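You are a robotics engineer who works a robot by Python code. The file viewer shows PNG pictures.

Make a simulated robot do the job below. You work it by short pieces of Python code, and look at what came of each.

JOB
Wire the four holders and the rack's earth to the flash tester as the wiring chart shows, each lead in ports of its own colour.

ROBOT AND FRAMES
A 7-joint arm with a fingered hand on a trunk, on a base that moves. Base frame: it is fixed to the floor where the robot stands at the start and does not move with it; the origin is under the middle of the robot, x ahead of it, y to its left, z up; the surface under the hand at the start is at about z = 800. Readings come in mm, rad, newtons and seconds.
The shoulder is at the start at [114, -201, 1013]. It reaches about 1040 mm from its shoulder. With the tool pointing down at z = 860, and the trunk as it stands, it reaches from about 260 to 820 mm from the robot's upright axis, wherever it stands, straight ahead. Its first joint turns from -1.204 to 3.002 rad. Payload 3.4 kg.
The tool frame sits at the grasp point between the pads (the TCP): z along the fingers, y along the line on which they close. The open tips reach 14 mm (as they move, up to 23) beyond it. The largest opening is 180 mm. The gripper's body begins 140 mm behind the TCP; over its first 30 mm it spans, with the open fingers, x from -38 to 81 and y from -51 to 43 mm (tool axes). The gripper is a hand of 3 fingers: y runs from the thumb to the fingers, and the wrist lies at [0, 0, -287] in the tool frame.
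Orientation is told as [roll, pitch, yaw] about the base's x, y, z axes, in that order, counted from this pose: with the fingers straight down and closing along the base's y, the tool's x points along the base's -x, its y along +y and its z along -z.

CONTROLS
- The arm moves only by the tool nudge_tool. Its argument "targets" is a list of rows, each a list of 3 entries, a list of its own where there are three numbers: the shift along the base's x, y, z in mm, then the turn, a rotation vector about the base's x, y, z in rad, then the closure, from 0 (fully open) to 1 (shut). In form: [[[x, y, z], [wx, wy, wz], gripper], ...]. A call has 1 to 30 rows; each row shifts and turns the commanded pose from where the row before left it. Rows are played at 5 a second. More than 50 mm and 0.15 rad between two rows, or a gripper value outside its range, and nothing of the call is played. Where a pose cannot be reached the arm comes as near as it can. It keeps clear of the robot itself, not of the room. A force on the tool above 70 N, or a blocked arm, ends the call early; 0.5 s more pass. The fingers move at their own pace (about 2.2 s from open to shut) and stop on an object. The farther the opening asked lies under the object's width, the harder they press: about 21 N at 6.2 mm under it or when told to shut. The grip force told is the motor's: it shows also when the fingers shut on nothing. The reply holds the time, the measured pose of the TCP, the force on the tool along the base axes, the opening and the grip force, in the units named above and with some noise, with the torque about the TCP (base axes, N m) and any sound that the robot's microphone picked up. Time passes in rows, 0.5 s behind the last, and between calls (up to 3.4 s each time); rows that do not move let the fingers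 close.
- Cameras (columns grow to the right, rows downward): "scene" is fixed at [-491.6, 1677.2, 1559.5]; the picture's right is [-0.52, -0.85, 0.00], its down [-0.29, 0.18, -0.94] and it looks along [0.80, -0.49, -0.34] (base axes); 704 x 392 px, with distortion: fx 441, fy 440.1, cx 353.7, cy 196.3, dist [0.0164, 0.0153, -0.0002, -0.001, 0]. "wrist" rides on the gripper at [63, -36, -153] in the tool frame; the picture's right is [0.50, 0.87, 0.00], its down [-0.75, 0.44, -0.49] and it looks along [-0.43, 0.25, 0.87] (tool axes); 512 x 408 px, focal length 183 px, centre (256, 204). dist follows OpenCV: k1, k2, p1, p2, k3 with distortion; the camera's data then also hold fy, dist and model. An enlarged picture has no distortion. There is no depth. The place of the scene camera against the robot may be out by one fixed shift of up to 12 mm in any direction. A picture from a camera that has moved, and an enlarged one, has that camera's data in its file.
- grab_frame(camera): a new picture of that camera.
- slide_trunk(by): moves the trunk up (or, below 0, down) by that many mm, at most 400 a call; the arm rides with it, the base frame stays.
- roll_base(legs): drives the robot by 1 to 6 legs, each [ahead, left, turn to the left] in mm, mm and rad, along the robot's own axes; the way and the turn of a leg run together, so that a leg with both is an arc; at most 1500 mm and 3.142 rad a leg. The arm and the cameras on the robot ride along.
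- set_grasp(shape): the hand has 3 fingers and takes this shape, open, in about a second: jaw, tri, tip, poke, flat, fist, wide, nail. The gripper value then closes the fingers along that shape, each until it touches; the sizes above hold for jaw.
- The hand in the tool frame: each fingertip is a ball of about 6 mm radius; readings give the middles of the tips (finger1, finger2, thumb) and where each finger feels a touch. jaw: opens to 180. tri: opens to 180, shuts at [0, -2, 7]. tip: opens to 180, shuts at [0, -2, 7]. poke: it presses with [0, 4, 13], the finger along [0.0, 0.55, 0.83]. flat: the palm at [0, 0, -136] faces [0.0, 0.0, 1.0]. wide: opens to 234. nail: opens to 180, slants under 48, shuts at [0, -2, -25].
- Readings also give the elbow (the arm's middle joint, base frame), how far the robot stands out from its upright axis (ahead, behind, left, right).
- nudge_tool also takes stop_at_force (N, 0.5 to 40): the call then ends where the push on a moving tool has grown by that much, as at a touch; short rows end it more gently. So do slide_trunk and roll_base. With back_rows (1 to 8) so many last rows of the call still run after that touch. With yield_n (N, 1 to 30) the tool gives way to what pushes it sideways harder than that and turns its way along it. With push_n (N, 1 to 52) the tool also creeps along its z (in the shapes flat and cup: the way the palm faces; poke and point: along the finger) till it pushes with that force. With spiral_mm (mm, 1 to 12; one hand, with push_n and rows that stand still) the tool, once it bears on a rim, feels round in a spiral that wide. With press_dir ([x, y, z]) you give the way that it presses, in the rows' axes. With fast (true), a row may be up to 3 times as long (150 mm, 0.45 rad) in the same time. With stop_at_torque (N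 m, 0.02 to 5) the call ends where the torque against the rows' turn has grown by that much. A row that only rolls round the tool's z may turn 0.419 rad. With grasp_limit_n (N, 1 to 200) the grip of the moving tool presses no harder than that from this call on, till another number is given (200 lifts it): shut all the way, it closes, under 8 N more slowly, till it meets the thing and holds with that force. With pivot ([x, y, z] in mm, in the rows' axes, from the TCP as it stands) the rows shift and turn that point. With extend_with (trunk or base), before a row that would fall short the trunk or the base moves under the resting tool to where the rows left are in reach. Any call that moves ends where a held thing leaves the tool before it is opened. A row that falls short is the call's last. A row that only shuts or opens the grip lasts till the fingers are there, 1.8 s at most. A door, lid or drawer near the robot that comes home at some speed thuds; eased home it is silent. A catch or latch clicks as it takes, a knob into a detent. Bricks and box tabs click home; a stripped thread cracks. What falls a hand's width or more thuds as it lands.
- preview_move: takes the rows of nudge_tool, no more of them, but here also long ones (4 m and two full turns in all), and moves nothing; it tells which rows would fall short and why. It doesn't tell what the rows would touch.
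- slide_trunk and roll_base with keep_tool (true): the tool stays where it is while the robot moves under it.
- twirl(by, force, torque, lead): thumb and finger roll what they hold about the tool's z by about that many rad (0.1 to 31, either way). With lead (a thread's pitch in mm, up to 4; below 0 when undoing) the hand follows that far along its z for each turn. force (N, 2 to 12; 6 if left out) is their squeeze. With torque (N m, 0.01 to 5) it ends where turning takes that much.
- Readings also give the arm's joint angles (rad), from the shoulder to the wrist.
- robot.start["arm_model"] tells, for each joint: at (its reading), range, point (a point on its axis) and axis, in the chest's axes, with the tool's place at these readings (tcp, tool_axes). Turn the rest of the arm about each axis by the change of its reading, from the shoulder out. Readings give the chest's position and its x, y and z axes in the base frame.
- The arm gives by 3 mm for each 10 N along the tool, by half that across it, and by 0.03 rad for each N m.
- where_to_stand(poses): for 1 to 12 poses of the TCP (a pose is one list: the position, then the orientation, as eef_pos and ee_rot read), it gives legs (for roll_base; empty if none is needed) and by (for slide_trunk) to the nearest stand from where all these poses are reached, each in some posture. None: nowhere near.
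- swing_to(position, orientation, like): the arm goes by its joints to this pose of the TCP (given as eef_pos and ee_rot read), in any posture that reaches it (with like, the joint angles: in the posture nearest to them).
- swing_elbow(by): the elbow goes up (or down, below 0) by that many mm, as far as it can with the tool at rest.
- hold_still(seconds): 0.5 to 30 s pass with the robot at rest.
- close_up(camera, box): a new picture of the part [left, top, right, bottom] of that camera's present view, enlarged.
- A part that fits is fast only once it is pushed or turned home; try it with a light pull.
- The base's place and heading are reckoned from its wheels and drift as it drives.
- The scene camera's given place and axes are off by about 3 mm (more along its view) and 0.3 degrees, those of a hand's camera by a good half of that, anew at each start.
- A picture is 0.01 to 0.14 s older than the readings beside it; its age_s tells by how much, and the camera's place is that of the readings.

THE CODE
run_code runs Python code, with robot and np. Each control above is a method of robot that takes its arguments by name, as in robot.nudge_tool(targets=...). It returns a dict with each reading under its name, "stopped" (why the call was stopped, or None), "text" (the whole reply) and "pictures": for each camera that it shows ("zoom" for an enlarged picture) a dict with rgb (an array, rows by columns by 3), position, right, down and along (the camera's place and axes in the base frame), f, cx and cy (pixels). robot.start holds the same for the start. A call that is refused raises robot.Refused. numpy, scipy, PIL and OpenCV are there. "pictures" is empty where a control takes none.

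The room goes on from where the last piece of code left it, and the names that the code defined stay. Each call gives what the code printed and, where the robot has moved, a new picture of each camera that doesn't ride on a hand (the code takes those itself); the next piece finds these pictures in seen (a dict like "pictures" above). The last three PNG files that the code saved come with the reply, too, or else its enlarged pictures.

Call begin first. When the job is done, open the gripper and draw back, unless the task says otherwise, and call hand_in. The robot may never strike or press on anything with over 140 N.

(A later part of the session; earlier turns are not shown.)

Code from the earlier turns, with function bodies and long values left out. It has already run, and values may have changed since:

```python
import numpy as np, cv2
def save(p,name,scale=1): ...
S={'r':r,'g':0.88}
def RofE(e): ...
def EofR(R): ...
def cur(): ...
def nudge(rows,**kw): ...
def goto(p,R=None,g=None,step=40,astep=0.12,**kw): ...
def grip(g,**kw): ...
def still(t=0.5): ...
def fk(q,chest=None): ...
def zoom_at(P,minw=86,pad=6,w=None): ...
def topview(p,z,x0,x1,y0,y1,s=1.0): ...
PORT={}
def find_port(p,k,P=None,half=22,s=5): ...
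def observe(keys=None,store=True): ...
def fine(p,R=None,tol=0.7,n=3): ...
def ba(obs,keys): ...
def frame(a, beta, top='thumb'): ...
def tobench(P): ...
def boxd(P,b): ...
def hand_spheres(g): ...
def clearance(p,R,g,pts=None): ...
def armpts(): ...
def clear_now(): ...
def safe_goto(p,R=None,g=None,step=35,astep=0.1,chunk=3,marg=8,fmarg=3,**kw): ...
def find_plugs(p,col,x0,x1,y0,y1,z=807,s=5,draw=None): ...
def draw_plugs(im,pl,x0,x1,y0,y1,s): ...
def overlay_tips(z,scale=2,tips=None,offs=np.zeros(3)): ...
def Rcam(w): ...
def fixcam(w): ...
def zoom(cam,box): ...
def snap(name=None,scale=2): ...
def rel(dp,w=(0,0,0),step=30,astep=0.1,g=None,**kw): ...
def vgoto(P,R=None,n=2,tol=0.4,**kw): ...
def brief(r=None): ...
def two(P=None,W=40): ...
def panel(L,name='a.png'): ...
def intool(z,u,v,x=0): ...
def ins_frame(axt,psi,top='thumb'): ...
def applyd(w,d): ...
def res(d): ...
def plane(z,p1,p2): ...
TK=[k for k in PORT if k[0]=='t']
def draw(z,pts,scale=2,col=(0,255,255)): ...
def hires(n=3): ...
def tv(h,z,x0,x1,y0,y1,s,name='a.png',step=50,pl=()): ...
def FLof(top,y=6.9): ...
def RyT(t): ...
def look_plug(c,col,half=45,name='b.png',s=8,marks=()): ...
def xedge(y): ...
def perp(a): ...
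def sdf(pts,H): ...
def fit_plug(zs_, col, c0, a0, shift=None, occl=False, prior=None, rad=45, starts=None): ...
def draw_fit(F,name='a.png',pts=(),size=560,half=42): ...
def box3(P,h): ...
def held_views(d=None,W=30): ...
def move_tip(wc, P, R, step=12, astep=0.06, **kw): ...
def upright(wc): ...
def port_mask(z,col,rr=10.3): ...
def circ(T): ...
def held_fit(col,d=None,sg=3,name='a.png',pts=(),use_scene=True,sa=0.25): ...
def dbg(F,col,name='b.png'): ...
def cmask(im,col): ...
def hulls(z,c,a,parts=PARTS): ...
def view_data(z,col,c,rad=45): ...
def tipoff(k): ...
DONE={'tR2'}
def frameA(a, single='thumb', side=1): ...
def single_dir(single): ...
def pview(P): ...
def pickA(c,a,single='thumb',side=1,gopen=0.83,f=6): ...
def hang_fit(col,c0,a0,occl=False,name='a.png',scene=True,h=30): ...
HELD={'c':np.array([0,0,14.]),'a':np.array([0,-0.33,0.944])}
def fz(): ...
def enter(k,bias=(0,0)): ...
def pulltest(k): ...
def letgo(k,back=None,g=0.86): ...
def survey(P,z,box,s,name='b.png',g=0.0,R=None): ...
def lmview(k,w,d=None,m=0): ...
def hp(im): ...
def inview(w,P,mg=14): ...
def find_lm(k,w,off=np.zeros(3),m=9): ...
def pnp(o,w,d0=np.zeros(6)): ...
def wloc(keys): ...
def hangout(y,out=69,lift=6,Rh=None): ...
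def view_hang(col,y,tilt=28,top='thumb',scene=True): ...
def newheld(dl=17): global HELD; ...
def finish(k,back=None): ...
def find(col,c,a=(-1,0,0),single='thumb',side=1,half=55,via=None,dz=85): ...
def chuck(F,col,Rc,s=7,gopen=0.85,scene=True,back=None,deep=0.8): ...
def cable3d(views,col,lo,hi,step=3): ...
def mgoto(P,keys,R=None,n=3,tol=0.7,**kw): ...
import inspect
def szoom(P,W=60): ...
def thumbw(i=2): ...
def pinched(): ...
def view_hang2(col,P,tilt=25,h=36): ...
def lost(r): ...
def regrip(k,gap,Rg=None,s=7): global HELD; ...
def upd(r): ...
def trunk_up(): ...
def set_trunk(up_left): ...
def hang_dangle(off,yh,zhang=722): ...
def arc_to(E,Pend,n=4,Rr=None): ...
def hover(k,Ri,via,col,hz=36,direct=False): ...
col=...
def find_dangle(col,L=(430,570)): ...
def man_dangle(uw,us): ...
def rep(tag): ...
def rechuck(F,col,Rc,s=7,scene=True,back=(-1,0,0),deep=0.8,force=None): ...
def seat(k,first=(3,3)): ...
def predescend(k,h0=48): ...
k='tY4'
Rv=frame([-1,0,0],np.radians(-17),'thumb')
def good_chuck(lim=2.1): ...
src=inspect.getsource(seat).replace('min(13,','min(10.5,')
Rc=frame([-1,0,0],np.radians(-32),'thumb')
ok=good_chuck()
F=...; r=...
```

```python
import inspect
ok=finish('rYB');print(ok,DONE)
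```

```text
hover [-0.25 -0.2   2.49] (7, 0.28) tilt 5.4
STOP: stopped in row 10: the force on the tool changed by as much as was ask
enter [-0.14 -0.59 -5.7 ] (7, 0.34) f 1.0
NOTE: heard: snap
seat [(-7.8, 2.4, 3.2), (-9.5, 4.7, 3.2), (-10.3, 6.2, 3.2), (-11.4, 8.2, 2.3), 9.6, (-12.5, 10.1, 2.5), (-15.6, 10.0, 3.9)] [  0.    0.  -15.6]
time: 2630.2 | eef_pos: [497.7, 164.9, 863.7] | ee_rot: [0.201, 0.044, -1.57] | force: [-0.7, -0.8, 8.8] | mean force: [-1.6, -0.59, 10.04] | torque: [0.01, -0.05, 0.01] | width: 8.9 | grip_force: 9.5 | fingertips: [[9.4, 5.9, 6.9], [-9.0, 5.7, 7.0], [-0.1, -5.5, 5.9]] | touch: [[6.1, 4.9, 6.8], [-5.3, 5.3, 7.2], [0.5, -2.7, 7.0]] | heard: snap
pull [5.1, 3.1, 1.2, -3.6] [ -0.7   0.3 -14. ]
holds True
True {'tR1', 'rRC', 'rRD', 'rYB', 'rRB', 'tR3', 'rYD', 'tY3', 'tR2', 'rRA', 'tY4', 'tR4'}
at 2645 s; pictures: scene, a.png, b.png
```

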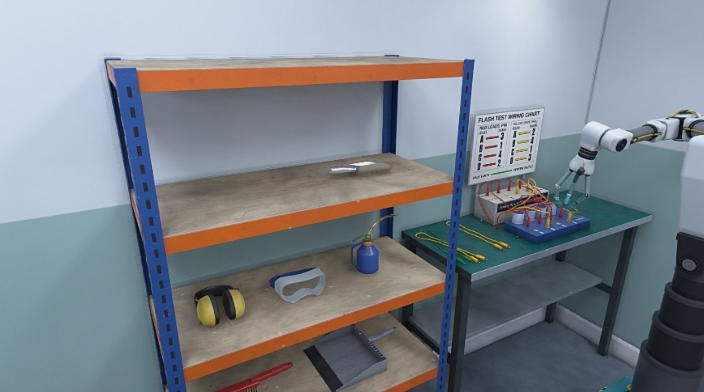

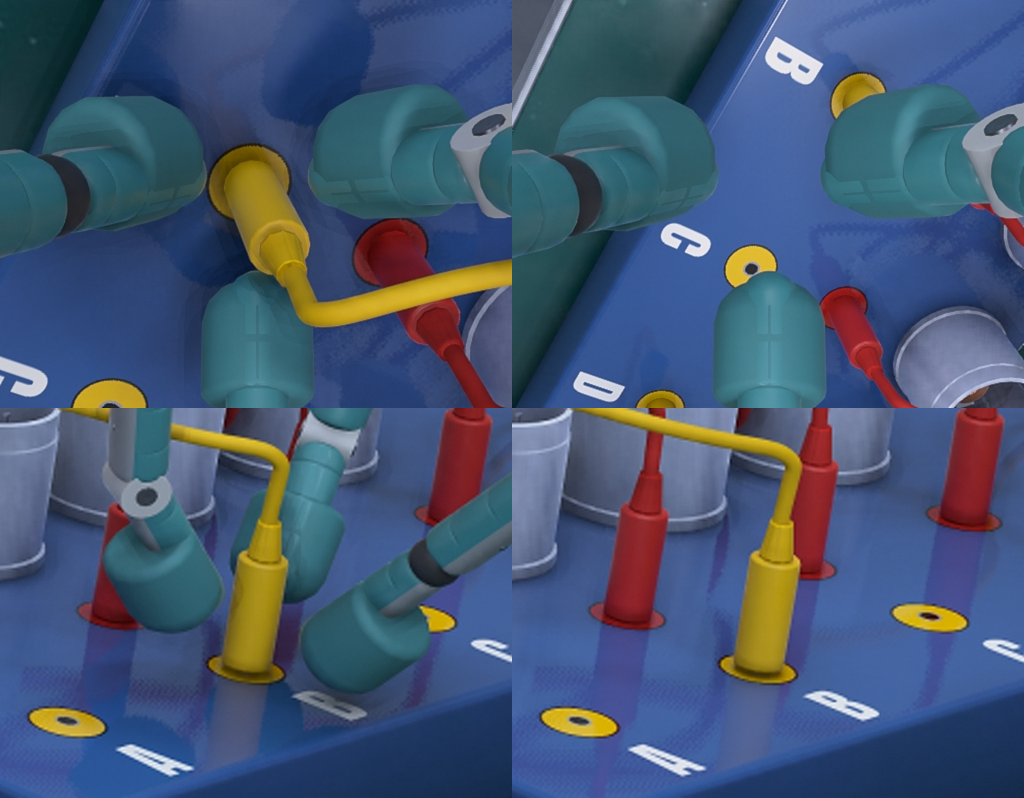

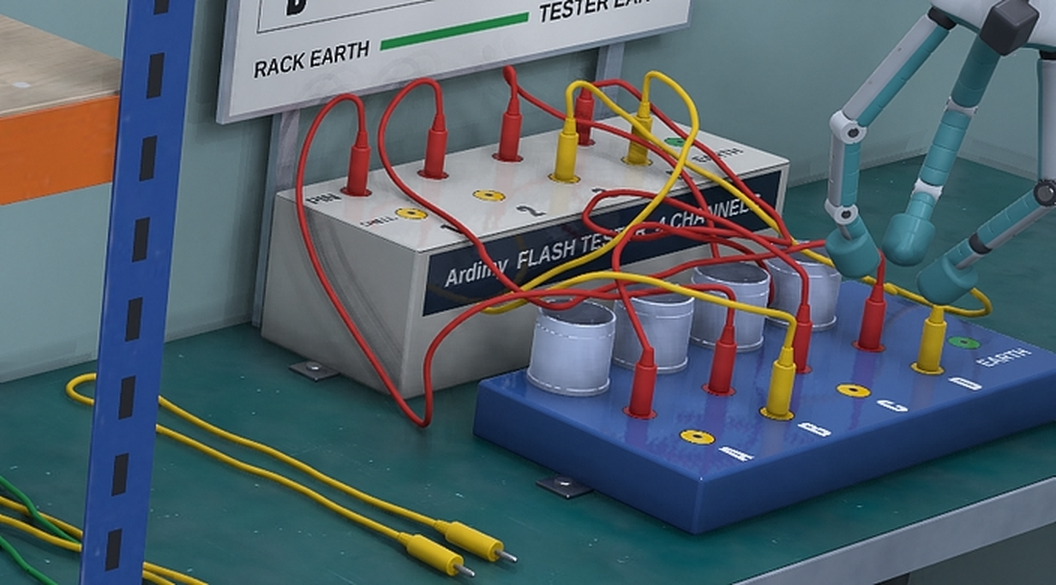

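```python
print(cur(),trunk_up())
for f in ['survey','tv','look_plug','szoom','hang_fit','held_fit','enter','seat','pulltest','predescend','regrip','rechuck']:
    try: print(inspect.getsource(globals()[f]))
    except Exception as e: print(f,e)
save(szoom([600,500,805],200),'b.png',1.5)
```

```text
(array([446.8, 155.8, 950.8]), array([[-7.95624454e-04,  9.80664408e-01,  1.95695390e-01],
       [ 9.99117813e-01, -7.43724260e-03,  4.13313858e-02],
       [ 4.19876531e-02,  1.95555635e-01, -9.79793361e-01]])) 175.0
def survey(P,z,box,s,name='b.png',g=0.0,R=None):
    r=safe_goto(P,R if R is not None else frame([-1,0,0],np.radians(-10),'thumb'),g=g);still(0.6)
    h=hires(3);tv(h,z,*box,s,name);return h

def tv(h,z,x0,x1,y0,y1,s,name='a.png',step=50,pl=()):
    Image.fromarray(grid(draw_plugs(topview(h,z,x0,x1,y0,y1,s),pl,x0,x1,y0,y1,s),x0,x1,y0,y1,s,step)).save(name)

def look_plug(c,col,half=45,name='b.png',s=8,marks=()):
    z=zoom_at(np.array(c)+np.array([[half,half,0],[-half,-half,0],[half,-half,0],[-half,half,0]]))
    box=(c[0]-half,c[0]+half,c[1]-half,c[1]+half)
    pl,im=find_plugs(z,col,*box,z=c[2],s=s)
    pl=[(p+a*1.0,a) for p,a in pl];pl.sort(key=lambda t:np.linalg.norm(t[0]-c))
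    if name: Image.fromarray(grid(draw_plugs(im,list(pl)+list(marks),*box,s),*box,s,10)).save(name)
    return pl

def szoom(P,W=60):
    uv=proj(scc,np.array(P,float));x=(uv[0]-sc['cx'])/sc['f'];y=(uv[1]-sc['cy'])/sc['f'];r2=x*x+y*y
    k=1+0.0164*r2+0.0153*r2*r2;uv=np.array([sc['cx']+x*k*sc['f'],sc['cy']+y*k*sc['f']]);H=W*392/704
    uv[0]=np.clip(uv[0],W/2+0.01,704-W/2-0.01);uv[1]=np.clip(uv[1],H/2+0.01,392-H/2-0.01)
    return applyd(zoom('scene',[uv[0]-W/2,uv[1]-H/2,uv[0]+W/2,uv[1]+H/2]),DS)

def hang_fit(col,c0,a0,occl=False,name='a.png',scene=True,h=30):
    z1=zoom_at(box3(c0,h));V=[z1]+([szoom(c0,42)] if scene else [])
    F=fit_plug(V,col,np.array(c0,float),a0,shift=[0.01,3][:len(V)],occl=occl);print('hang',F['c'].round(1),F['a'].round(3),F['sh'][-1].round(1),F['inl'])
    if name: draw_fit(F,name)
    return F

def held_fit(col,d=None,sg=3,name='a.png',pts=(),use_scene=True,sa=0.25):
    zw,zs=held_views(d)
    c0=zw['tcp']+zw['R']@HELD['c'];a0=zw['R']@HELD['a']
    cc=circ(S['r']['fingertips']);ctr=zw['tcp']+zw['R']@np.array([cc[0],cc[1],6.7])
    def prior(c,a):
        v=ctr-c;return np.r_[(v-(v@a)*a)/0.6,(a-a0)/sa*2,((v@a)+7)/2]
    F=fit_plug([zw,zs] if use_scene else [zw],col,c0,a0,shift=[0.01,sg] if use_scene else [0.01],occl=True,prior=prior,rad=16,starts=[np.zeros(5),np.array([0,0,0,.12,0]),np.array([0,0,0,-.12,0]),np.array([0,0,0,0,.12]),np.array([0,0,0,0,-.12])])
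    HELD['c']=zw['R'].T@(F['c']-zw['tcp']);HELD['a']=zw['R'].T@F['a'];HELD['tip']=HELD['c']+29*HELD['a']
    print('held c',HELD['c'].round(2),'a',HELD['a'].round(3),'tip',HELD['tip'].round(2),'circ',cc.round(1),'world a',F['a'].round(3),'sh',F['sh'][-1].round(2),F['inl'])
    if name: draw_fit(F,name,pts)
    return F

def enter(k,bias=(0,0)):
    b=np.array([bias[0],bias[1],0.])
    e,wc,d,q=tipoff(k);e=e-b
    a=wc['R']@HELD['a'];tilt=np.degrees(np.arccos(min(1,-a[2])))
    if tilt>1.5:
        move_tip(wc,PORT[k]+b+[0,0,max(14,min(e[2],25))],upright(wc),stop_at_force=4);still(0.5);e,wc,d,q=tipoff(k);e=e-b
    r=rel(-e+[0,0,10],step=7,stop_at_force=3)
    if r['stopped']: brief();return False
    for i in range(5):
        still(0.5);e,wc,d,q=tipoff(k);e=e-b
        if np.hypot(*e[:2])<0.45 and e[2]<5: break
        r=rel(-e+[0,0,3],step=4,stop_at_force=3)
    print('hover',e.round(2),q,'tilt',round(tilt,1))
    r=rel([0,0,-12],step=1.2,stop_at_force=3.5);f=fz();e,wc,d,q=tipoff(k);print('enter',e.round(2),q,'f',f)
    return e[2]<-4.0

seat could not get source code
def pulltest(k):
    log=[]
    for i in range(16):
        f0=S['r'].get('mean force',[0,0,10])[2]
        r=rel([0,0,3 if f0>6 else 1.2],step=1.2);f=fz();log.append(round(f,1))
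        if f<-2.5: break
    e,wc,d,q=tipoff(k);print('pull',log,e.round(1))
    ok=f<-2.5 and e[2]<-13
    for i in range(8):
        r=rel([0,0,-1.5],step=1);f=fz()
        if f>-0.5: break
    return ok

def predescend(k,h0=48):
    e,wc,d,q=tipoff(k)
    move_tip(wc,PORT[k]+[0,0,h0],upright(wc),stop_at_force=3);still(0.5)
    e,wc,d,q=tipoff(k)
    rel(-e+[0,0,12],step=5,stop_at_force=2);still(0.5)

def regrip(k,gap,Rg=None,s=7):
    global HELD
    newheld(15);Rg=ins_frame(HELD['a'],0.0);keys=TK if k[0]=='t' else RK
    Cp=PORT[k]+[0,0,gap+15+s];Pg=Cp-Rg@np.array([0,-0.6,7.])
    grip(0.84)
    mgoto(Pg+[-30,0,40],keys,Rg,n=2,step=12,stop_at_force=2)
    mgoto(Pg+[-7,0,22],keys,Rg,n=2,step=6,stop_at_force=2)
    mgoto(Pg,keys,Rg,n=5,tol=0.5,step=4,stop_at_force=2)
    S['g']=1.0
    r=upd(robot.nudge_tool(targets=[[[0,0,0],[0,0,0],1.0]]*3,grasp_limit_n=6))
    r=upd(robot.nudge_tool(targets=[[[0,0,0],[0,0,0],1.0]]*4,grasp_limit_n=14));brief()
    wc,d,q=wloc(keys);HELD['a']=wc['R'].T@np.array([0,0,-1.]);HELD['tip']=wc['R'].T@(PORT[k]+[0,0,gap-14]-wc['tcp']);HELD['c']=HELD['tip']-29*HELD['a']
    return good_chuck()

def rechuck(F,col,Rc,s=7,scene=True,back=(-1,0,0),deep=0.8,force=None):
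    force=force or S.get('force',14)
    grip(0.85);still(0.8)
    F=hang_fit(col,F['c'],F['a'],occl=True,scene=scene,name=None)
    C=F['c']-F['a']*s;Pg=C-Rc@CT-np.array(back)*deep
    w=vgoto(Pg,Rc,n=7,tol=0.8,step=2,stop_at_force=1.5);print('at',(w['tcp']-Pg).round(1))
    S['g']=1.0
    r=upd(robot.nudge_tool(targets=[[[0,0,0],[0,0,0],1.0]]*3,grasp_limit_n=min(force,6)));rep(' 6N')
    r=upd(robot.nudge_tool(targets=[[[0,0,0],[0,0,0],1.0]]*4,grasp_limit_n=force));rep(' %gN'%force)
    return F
at 2645 s; pictures: b.png
```

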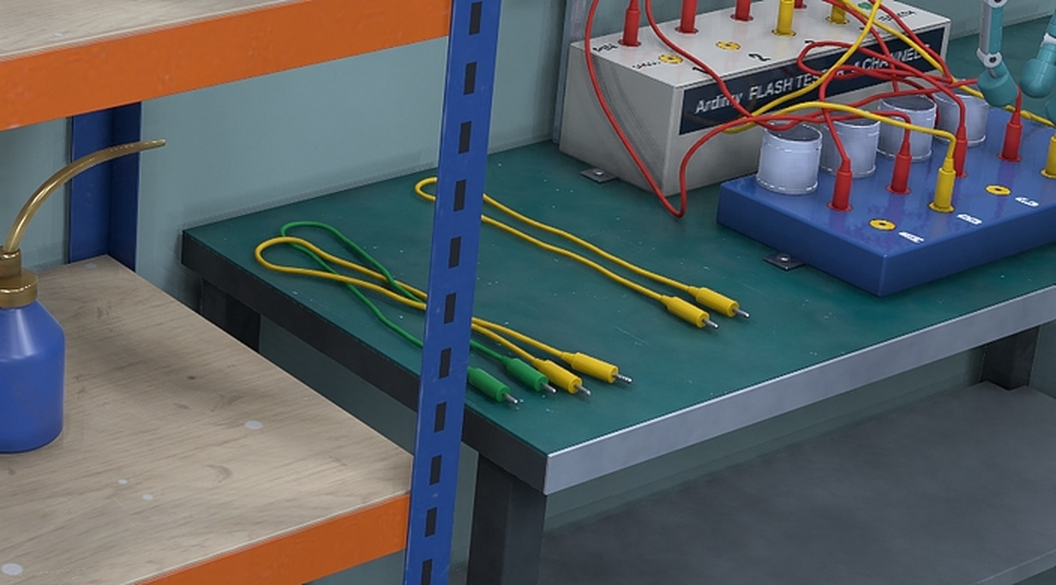

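```python
r=safe_goto([430,160,1010],None,g=0.55)
pl=find('y' if 'y' in str(inspect.getsource(find_plugs)) and False else col,[517,429],single='f1',side=-1,via=[[440,330,1000]]) if False else None
print(col if 'col' in globals() else None)
```

```text
Y
at 2646 s; pictures: scene
```

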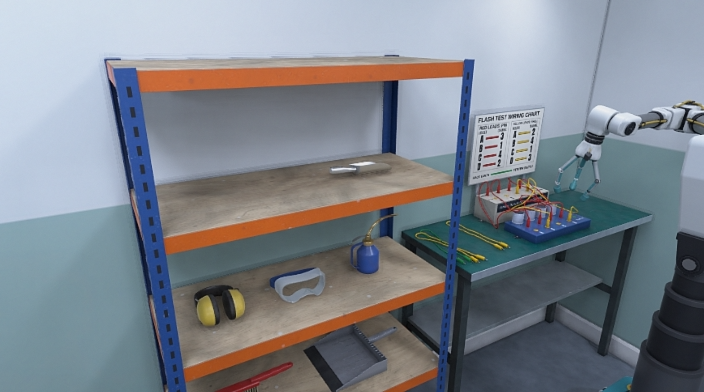

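```python
col='Y'
pl=find(col,[517,429],single='f1',side=-1,via=[[440,330,1000]])
```

```text
{'finger': (90.8, 'table'), 'palm': (189.5, 'holders'), 'wrist': (189.4, 'shelf'), 'camera': (197.6, 'shelf'), 'forearm': (199.2, 'shelf'), 'upperarm': (326.7, 'holders')} [1.515, 0.007, -1.669, 1.403, 1.501, -1.457, 0.876]
[([516.2, 429.5, 807.3], [-0.998, 0.063, 0.0]), ([516.8, 397.9, 807.3], [-1.0, -0.015, 0.0])]
at 2650 s; pictures: scene, a.png
```

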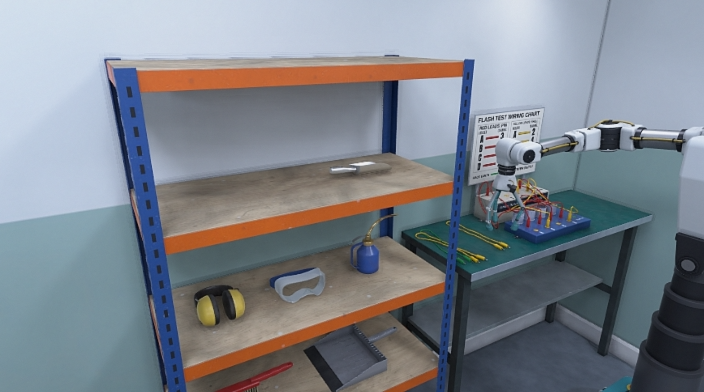

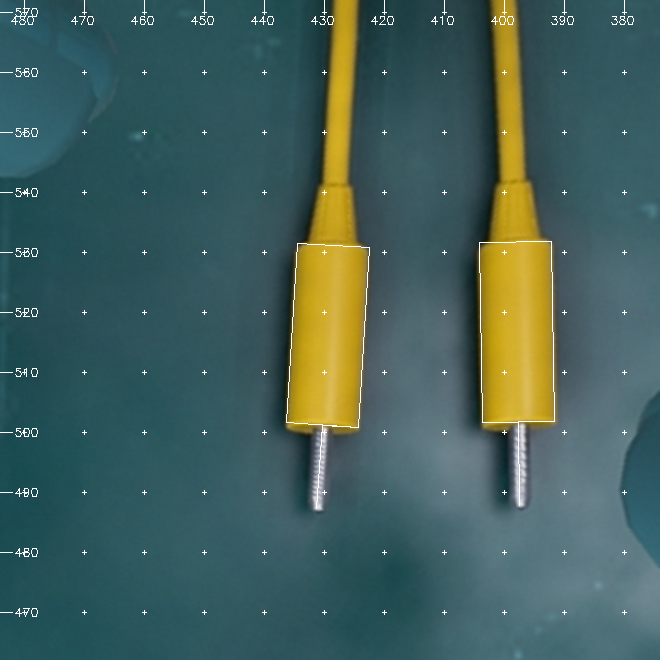

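```python
c,a=pl[0]
Ra=pickA(c,a,'f1',-1);okp=pinched();print(okp)
panel([two()],'b.png')
```

```text
plan {'finger': (10.5, 'table'), 'palm': (127.8, 'table'), 'wrist': (183.7, 'shelf'), 'camera': (148.8, 'table')}
aim [ 1.5 -0.3 15.9]
STOP: stopped in row 11: the force on the tool changed by as much as was ask
down [ 0.2 -0.6 -0.9]
time: 2660.3 | eef_pos: [516.9, 426.5, 814.4] | ee_rot: [0.003, -0.003, -1.108] | force: [0.6, -0.8, 0.3] | mean force: [0.43, -0.34, 1.12] | torque: [0.0, 0.0, 0.01] | width: 12.4 | grip_force: 6.2 | fingertips: [[12.8, 8.5, 6.6], [-5.5, -0.2, 4.6], [0.1, -8.9, 6.1]] | touch: [[9.4, 6.2, 8.2], [-2.1, 0.3, 7.0], [1.8, -6.2, 7.1]]
pinch reach 15.4
True
at 2661 s; pictures: scene, b.png
```

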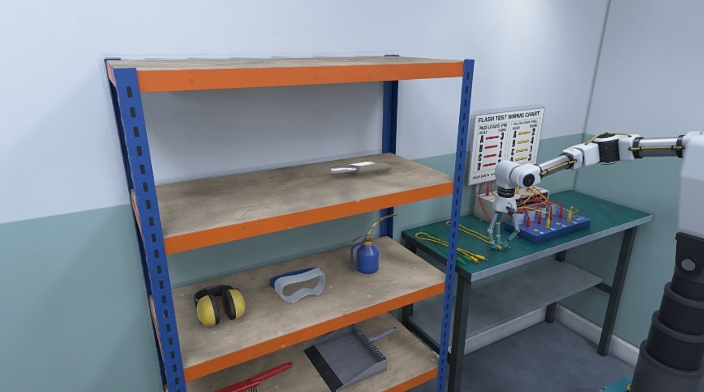

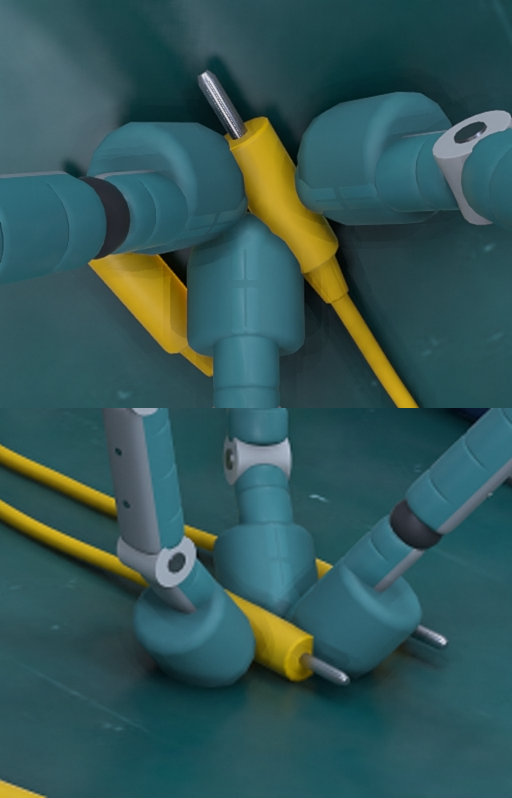

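```python
ok=hangout(430,out=66,lift=5);print(ok)
save(szoom([520,430,790],170),'b.png',1.5)
```

```text
time: 2668.5 | eef_pos: [372.3, 425.7, 821.6] | ee_rot: [0.003, -0.003, -1.108] | force: [0.5, 0.4, 0.2] | torque: [-0.02, 0.02, 0.01] | width: 12.4 | grip_force: 6.2 | fingertips: [[12.8, 8.5, 6.6], [-5.5, -0.2, 4.6], [0.1, -8.9, 6.1]] | touch: [[10.5, 5.9, 8.0], [-1.4, 1.2, 7.0], [2.4, -6.0, 7.6]]
True
at 2674 s; pictures: scene, b.png
```

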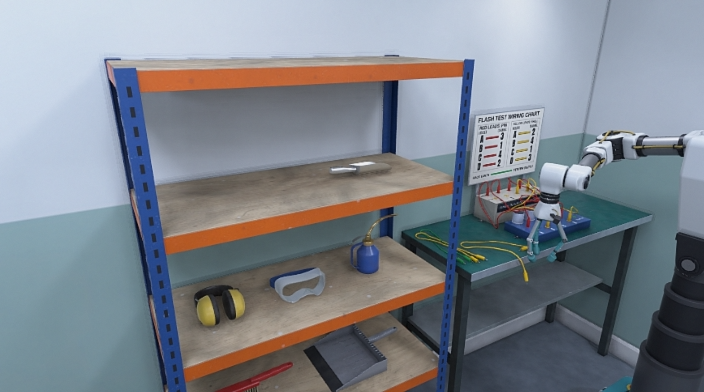

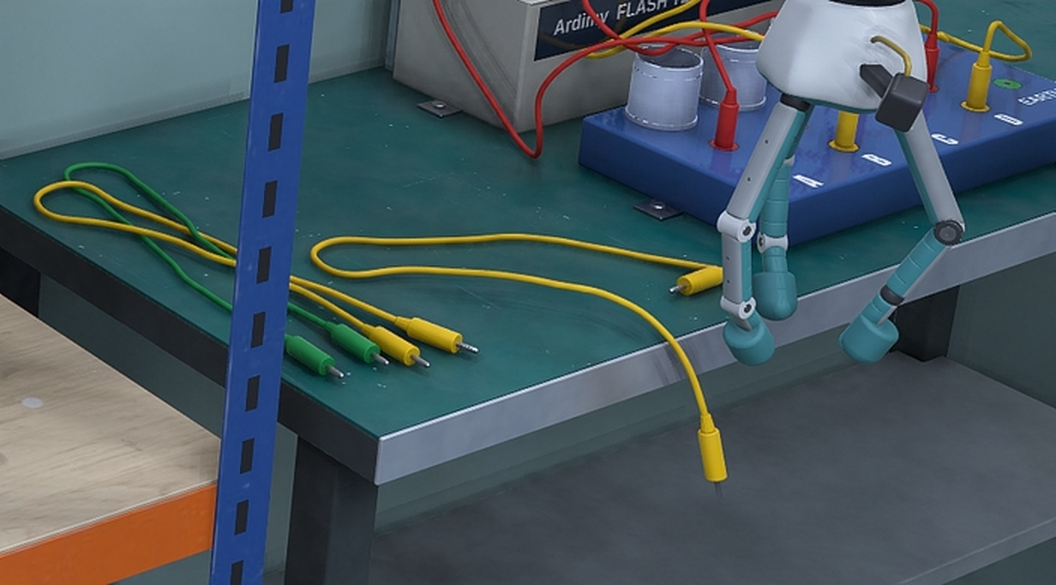

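```python
p,R=cur()
r=safe_goto([325,430,870],frame([-1,0,0],0,'thumb'),g=0.6)
F=view_hang2(col,[385,432,735])
```

```text
{'finger': (49.1, 'table'), 'palm': (157.7, 'table'), 'wrist': (250.5, 'shelf'), 'camera': (196.1, 'table'), 'forearm': (256.7, 'rack'), 'upperarm': (263.7, 'rack')} [1.34, -0.042, -2.047, 2.056, 0.77, -1.578, 2.264]
hang [385.  422.7 740.1] [-0.259 -0.116 -0.959] [ 1.9 -1.9 -0.1] [(198, 278), (377, 431)]
at 2679 s; pictures: scene, a.png
```

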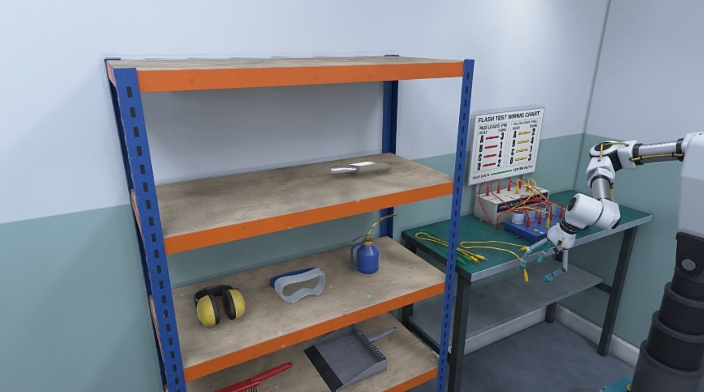

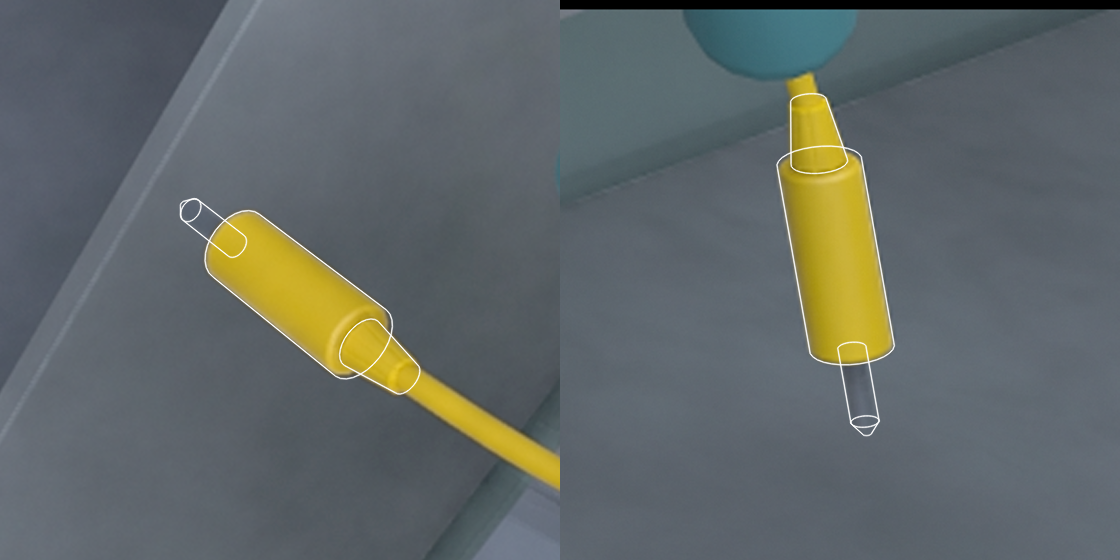

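```python
Rc=frame([-1,0,0],np.radians(-17),'thumb')
F=chuck(F,col,Rc,s=6,deep=0.8,gopen=0.82);print(S.get('force'))
```

```text
plan {'finger': (5.5, 'table'), 'palm': (83.2, 'table'), 'wrist': (181.7, 'table'), 'camera': (123.6, 'table')}
hang [387.  421.7 738.5] [-0.261 -0.115 -0.958] [ 3.1 -2.2 -0.1] [(231, 319), (151, 204)]
hang [387.9 421.4 738.5] [-0.26  -0.115 -0.959] [ 3.7 -1.6 -0.1] [(194, 311), (377, 467)]
at [-0.8 -0.1  0.2]
 6N circ [-0.1  3.1] r 10.3 w 8.9 F 5.9 [[9.8, 5.8], [-10.2, 4.9], [0.3, -7.1]]
 7N circ [-0.1  2.9] r 10.3 w 8.0 F 6.9 [[9.8, 5.8], [-10.2, 4.9], [0.2, -7.4]]
chuck ok False [-0.1  2.9] 10.3
hang [386.7 421.3 738.4] [-0.247 -0.127 -0.961] [ 3.  -2.  -0.1] [(188, 308), (331, 457)]
at [-0.   1.2  1.8]
 6N circ [1.8 0.9] r 10.5 w 10.2 F 5.9 [[11.1, 5.7], [-7.8, 5.0], [-0.1, -9.4]]
 7N circ [1.3 0.9] r 10.0 w 8.5 F 7.1 [[10.1, 5.7], [-7.8, 5.0], [-0.3, -9.0]]
chuck ok True [1.3 0.9] 10.0
7
at 2703 s; pictures: scene, c.png
```

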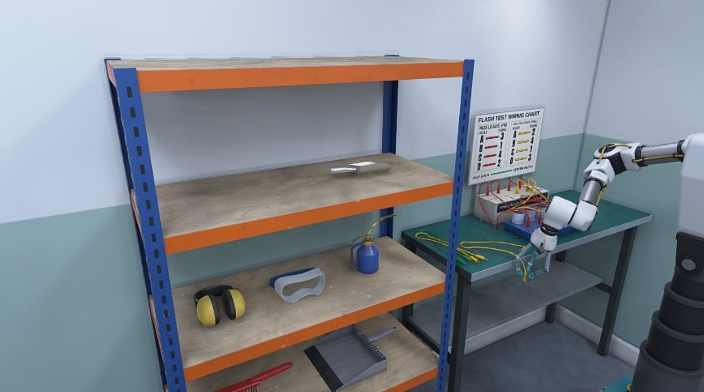

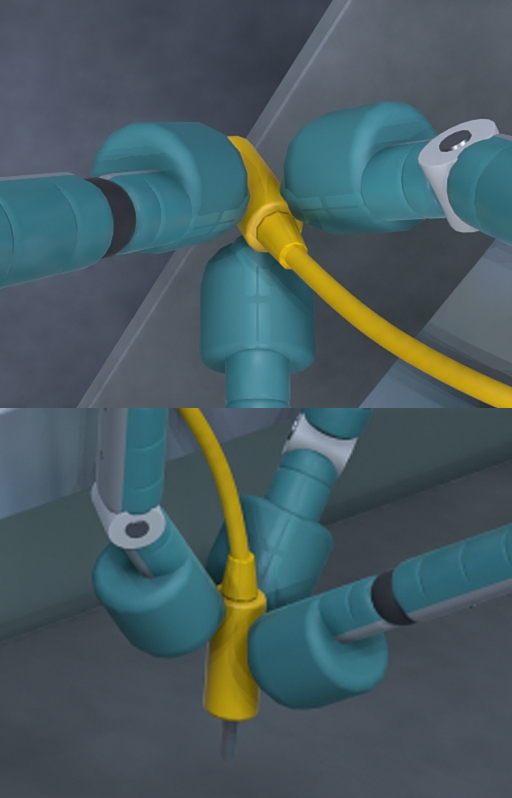

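```python
newheld(15);Ri=ins_frame(HELD['a'],0.0)
rel([-14,0,2]);rel([-8,0,45]);rep('off')
r=safe_goto([365,420,880],Ri,step=15)
r=safe_goto([430,390,1050],Ri,step=18)
r=safe_goto([435,370,1200],Ri,step=15);rep('up');brief()
save(szoom([480,380,950],260),'b.png',1.5)
```

```text
off circ [1.3 0.9] r 10.0 w 8.5 F 6.9 [[10.1, 5.7], [-7.8, 5.0], [-0.3, -9.0]]
up circ [1.4 0.9] r 10.0 w 8.2 F 7.2 [[10.1, 5.8], [-7.8, 5.0], [-0.3, -9.0]]
time: 2712.7 | eef_pos: [435.6, 370.7, 1200.6] | ee_rot: [0.259, 0.004, -1.571] | force: [-0.1, 0.0, 0.2] | torque: [0.0, 0.03, -0.02] | width: 8.2 | grip_force: 7.2 | fingertips: [[10.1, 5.8, 6.7], [-7.8, 5.0, 6.4], [-0.3, -9.0, 6.9]] | touch: [[7.6, 4.4, 5.3], [-3.4, 4.5, 7.3], [0.6, -4.7, 7.9]]
at 2713 s; pictures: scene, b.png
```

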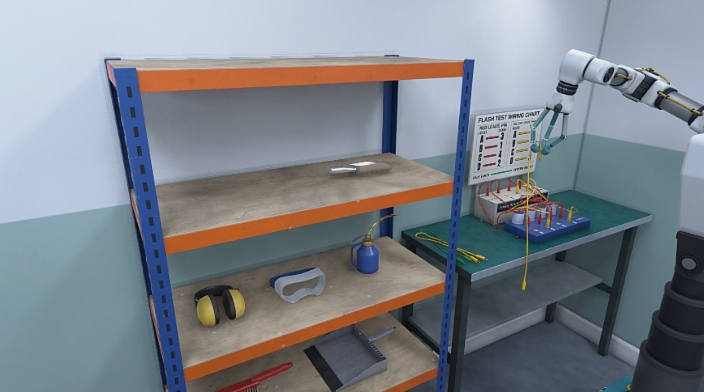

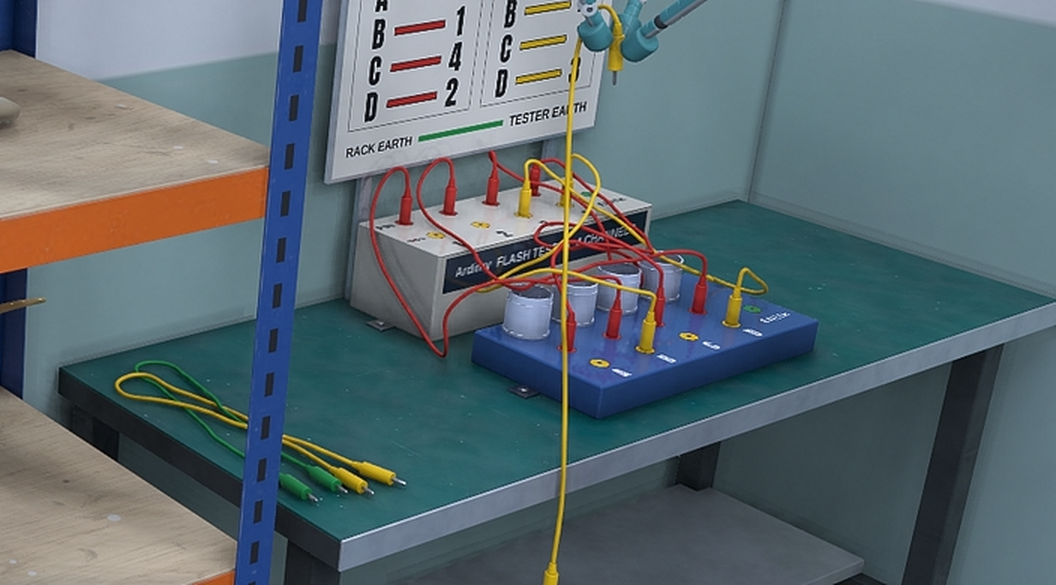

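```python
p=cur()[0]
zs=szoom([413,400,760],110);zw=zoom_at(box3([413,400,760],90))
Q=cable3d([zw,zs],col,[380,340,640],[470,470,860],step=3)
for z0 in range(660,860,20):
    q=Q[abs(Q[:,2]-z0)<10]
    if len(q): print(z0,np.median(q,0).round(0),len(q))
save(zs,'a.png',1.2)
save(szoom([700,190,920],70),'b.png',1.5)
save(zoom_at(box3([680,190,910],90)),'c.png',1.5)
```

```text
660 [414. 385. 666.] 34
680 [410. 391. 682.] 129
700 [410. 391. 697.] 116
720 [410. 391. 721.] 59
740 [407. 394. 740.] 60
760 [407. 394. 760.] 66
780 [407. 397. 778.] 65
800 [407. 397. 799.] 52
820 [413. 394. 820.] 25
840 [416. 394. 841.] 26
at 2713 s; pictures: a.png, b.png, c.png
```

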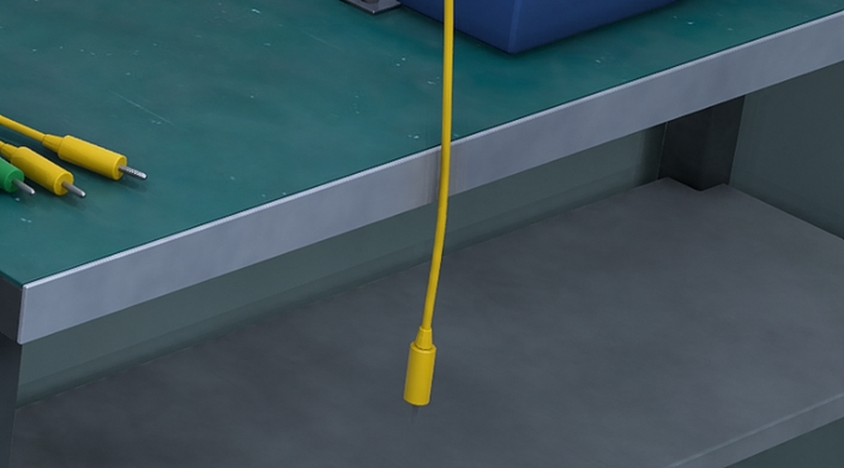

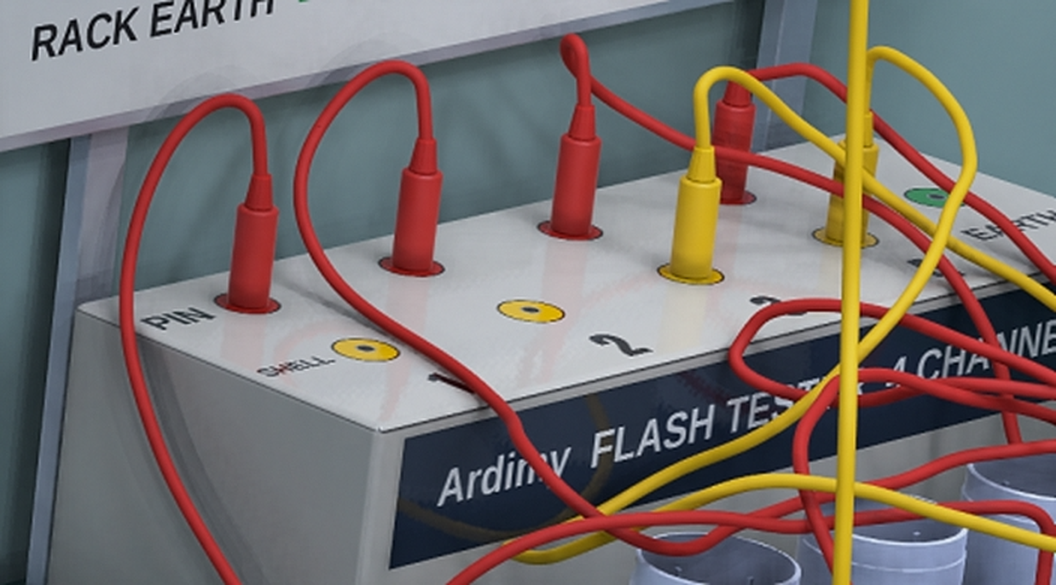

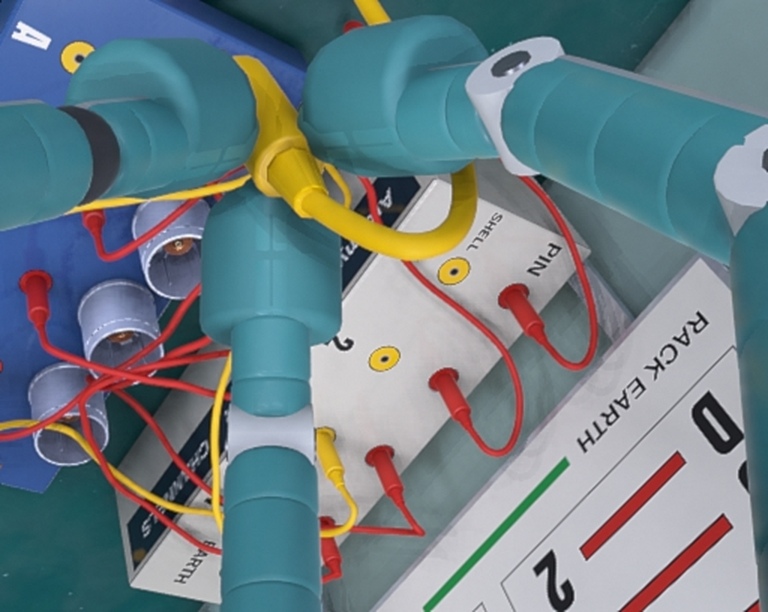

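```python
k='tY2';print(PORT[k],trunk_up())
r=arc_to([413,396,801],[PORT[k][0]-8,PORT[k][1]+4,1010]);rep('arc')
if r is not None: F=hover(k,Ri,[],col,hz=38)
```

```text
[723.36532724 159.24185871 902.81427318] 170.0
radii 401.0 435.0
arc circ [1.7 1. ] r 10.2 w 8.6 F 7.5 [[10.6, 6.1], [-8.1, 3.7], [-0.3, -9.0]]
time: 2725.9 | eef_pos: [719.8, 160.2, 982.8] | ee_rot: [0.262, -0.001, -1.569] | force: [-0.4, -0.8, 0.4] | mean force: [-0.06, 0.13, -0.35] | torque: [-0.02, 0.02, 0.0] | width: 8.6 | grip_force: 7.1 | fingertips: [[10.6, 6.1, 6.8], [-8.1, 3.7, 7.4], [-0.3, -9.0, 6.9]] | touch: [[7.5, 4.6, 6.4], [-4.3, 3.1, 7.3], [0.7, -4.5, 7.5]]
{'finger': (62.5, 'chart'), 'palm': (75.4, 'chart'), 'wrist': (87.0, 'chart'), 'camera': (139.6, 'chart'), 'forearm': (98.9, 'chart'), 'upperarm': (331.9, 'rwall')}
[ 4.450e-01 -2.203e+00 -4.070e-01  1.000e-03 -1.000e-03 -0.000e+00] (5, 0.11)
held c [ 1.75 -1.6  14.74] a [-0.058 -0.295  0.954] tip [  0.06 -10.17  42.39] circ [1.7 1. ] world a [-0.038 -0.058 -0.998] sh [ 0.27 -0.4  -0.12] [(156, 488), (178, 421)]
tip-port [-2.3 -0.5 37.3]
at 2726 s; pictures: scene, a.png, b.png
```

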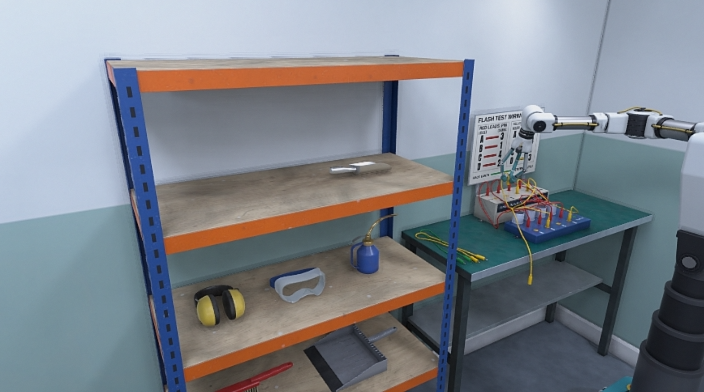

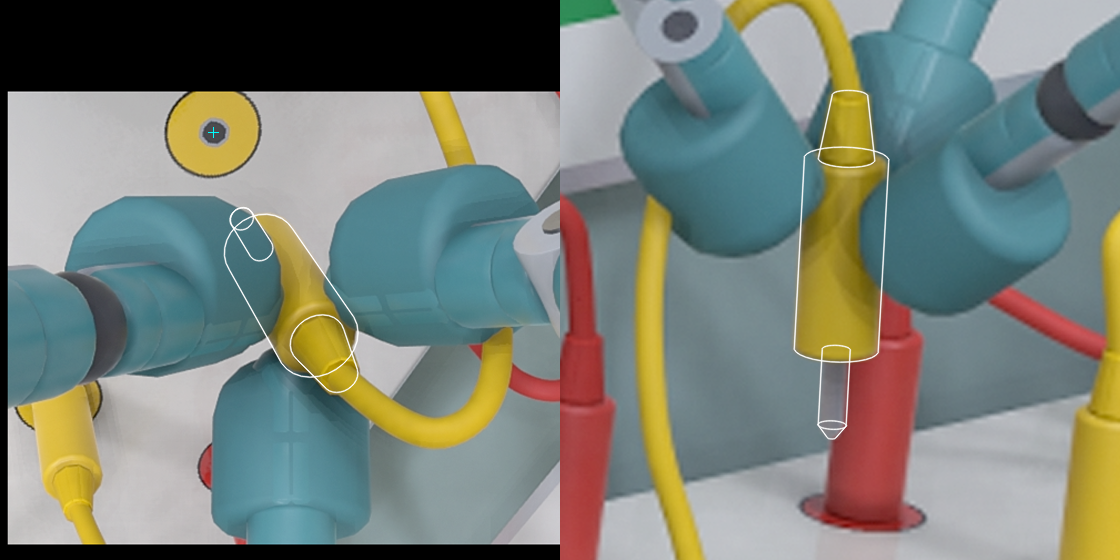

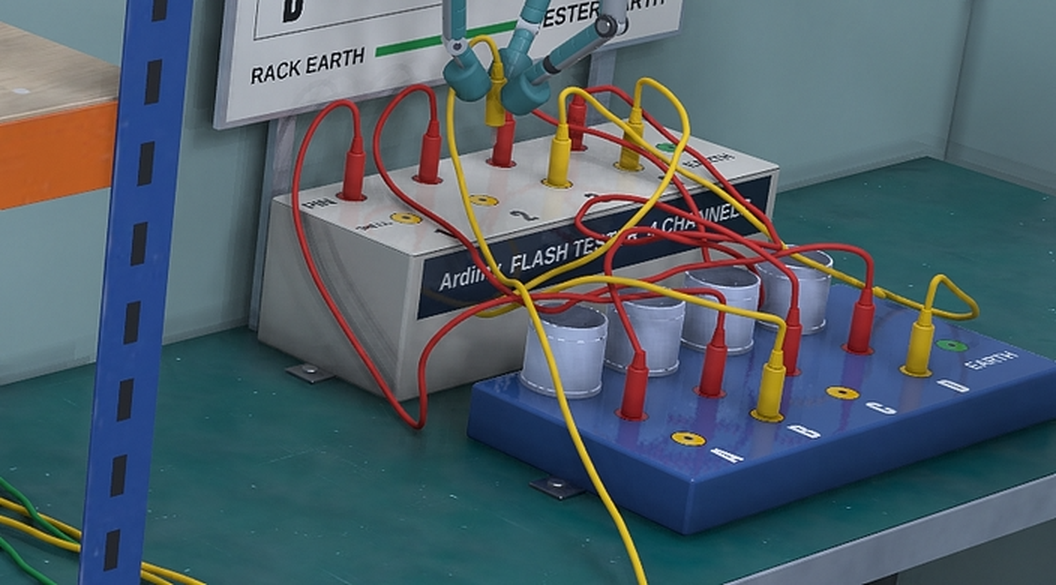

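```python
ok=finish('tY2');print(ok,DONE)
```

```text
hover [0.3  0.01 2.36] (5, 0.14) tilt 3.9
STOP: stopped in row 10: the force on the tool changed by as much as was ask
enter [ 0.09 -0.16 -5.41] (5, 0.19) f 1.42
SIDE
seat [(-5.8, 3.7, 1.7), (-8.6, 3.3, 1.7), (-9.7, 4.9, 1.6), (-10.8, 7.0, 2.5), 8.6, (-11.7, 8.6, 2.5), (-12.3, 10.4, 2.5), 10.5, (-13.5, 12.0, 3.0), (-14.5, 13.4, 3.9), (-17.3, 12.7, 8.4)] [ -1.4  -0.2 -17.3]
time: 2748.8 | eef_pos: [719.0, 157.9, 928.2] | ee_rot: [0.304, 0.06, -1.567] | force: [-7.1, -1.8, 12.7] | mean force: [-7.25, -1.43, 12.69] | torque: [-0.03, 0.01, -0.02] | width: 10.3 | grip_force: 10.6 | fingertips: [[10.7, 6.5, 6.6], [-6.5, 0.4, 6.8], [-0.4, -2.1, 3.6]] | touch: [[7.9, 5.0, 6.1], [-3.7, 1.9, 9.6], [0.4, 0.0, 5.2]]
False {'tR1', 'rRC', 'rRD', 'rYB', 'rRB', 'tR3', 'rYD', 'tY3', 'tR2', 'rRA', 'tY4', 'tR4'}
at 2749 s; pictures: scene, a.png
```

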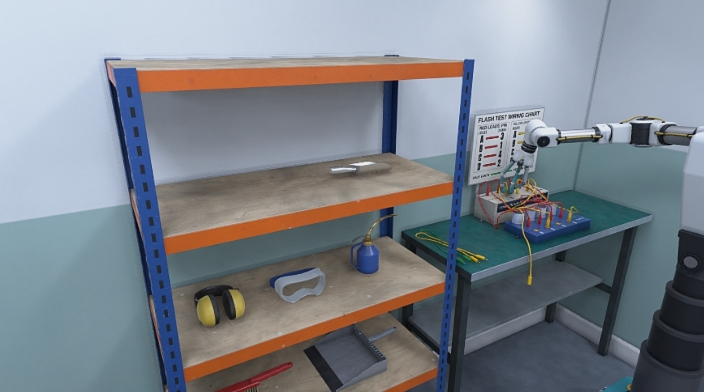

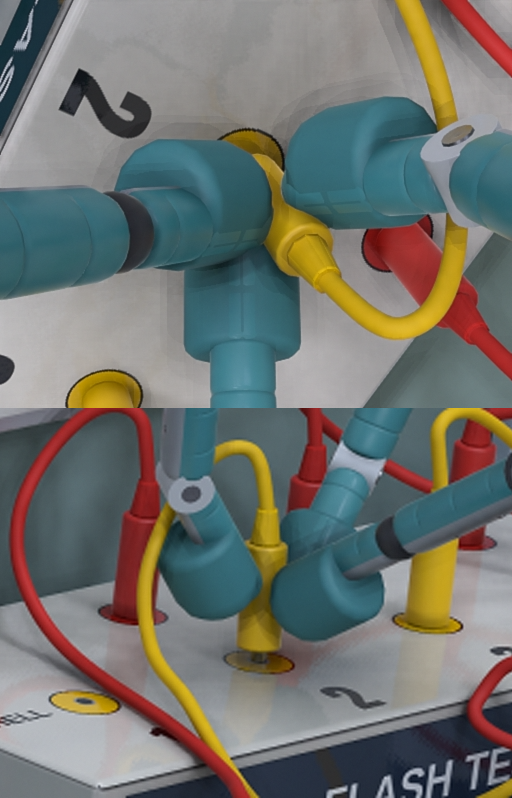

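```python
grip(0.84);still(0.6);brief()
rel([-4,0,14],step=5,stop_at_force=2);still(0.6)
wc,d,q=wloc(TK);print(d.round(2),q)
F=hang_fit(col,PORT[k]+[0,0,19],[0,0,-1],occl=True)
print('gap',F['c'][2]-15-PORT[k][2])
panel([two(PORT[k]+[0,0,15],30)],'b.png')
```

```text
time: 2752.3 | eef_pos: [717.8, 157.6, 928.6] | ee_rot: [0.302, 0.06, -1.567] | force: [-0.2, 0.9, -0.4] | mean force: [-0.07, -0.25, 0.1] | torque: [0.03, 0.0, 0.02] | width: 30.0 | grip_force: 0.0 | fingertips: [[17.8, 9.9, 6.8], [-18.1, 9.3, 6.7], [0.5, -21.5, 6.4]]
[-0.7  -3.21  0.57 -0.   -0.   -0.  ] (3, 0.06)
hang [719.3 166.9 926.7] [-0.101  0.08  -0.992] [ 0.8  1.9 -0.1] [(91, 236), (264, 342)]
gap 8.839902287915152
at 2754 s; pictures: scene, a.png, b.png
```

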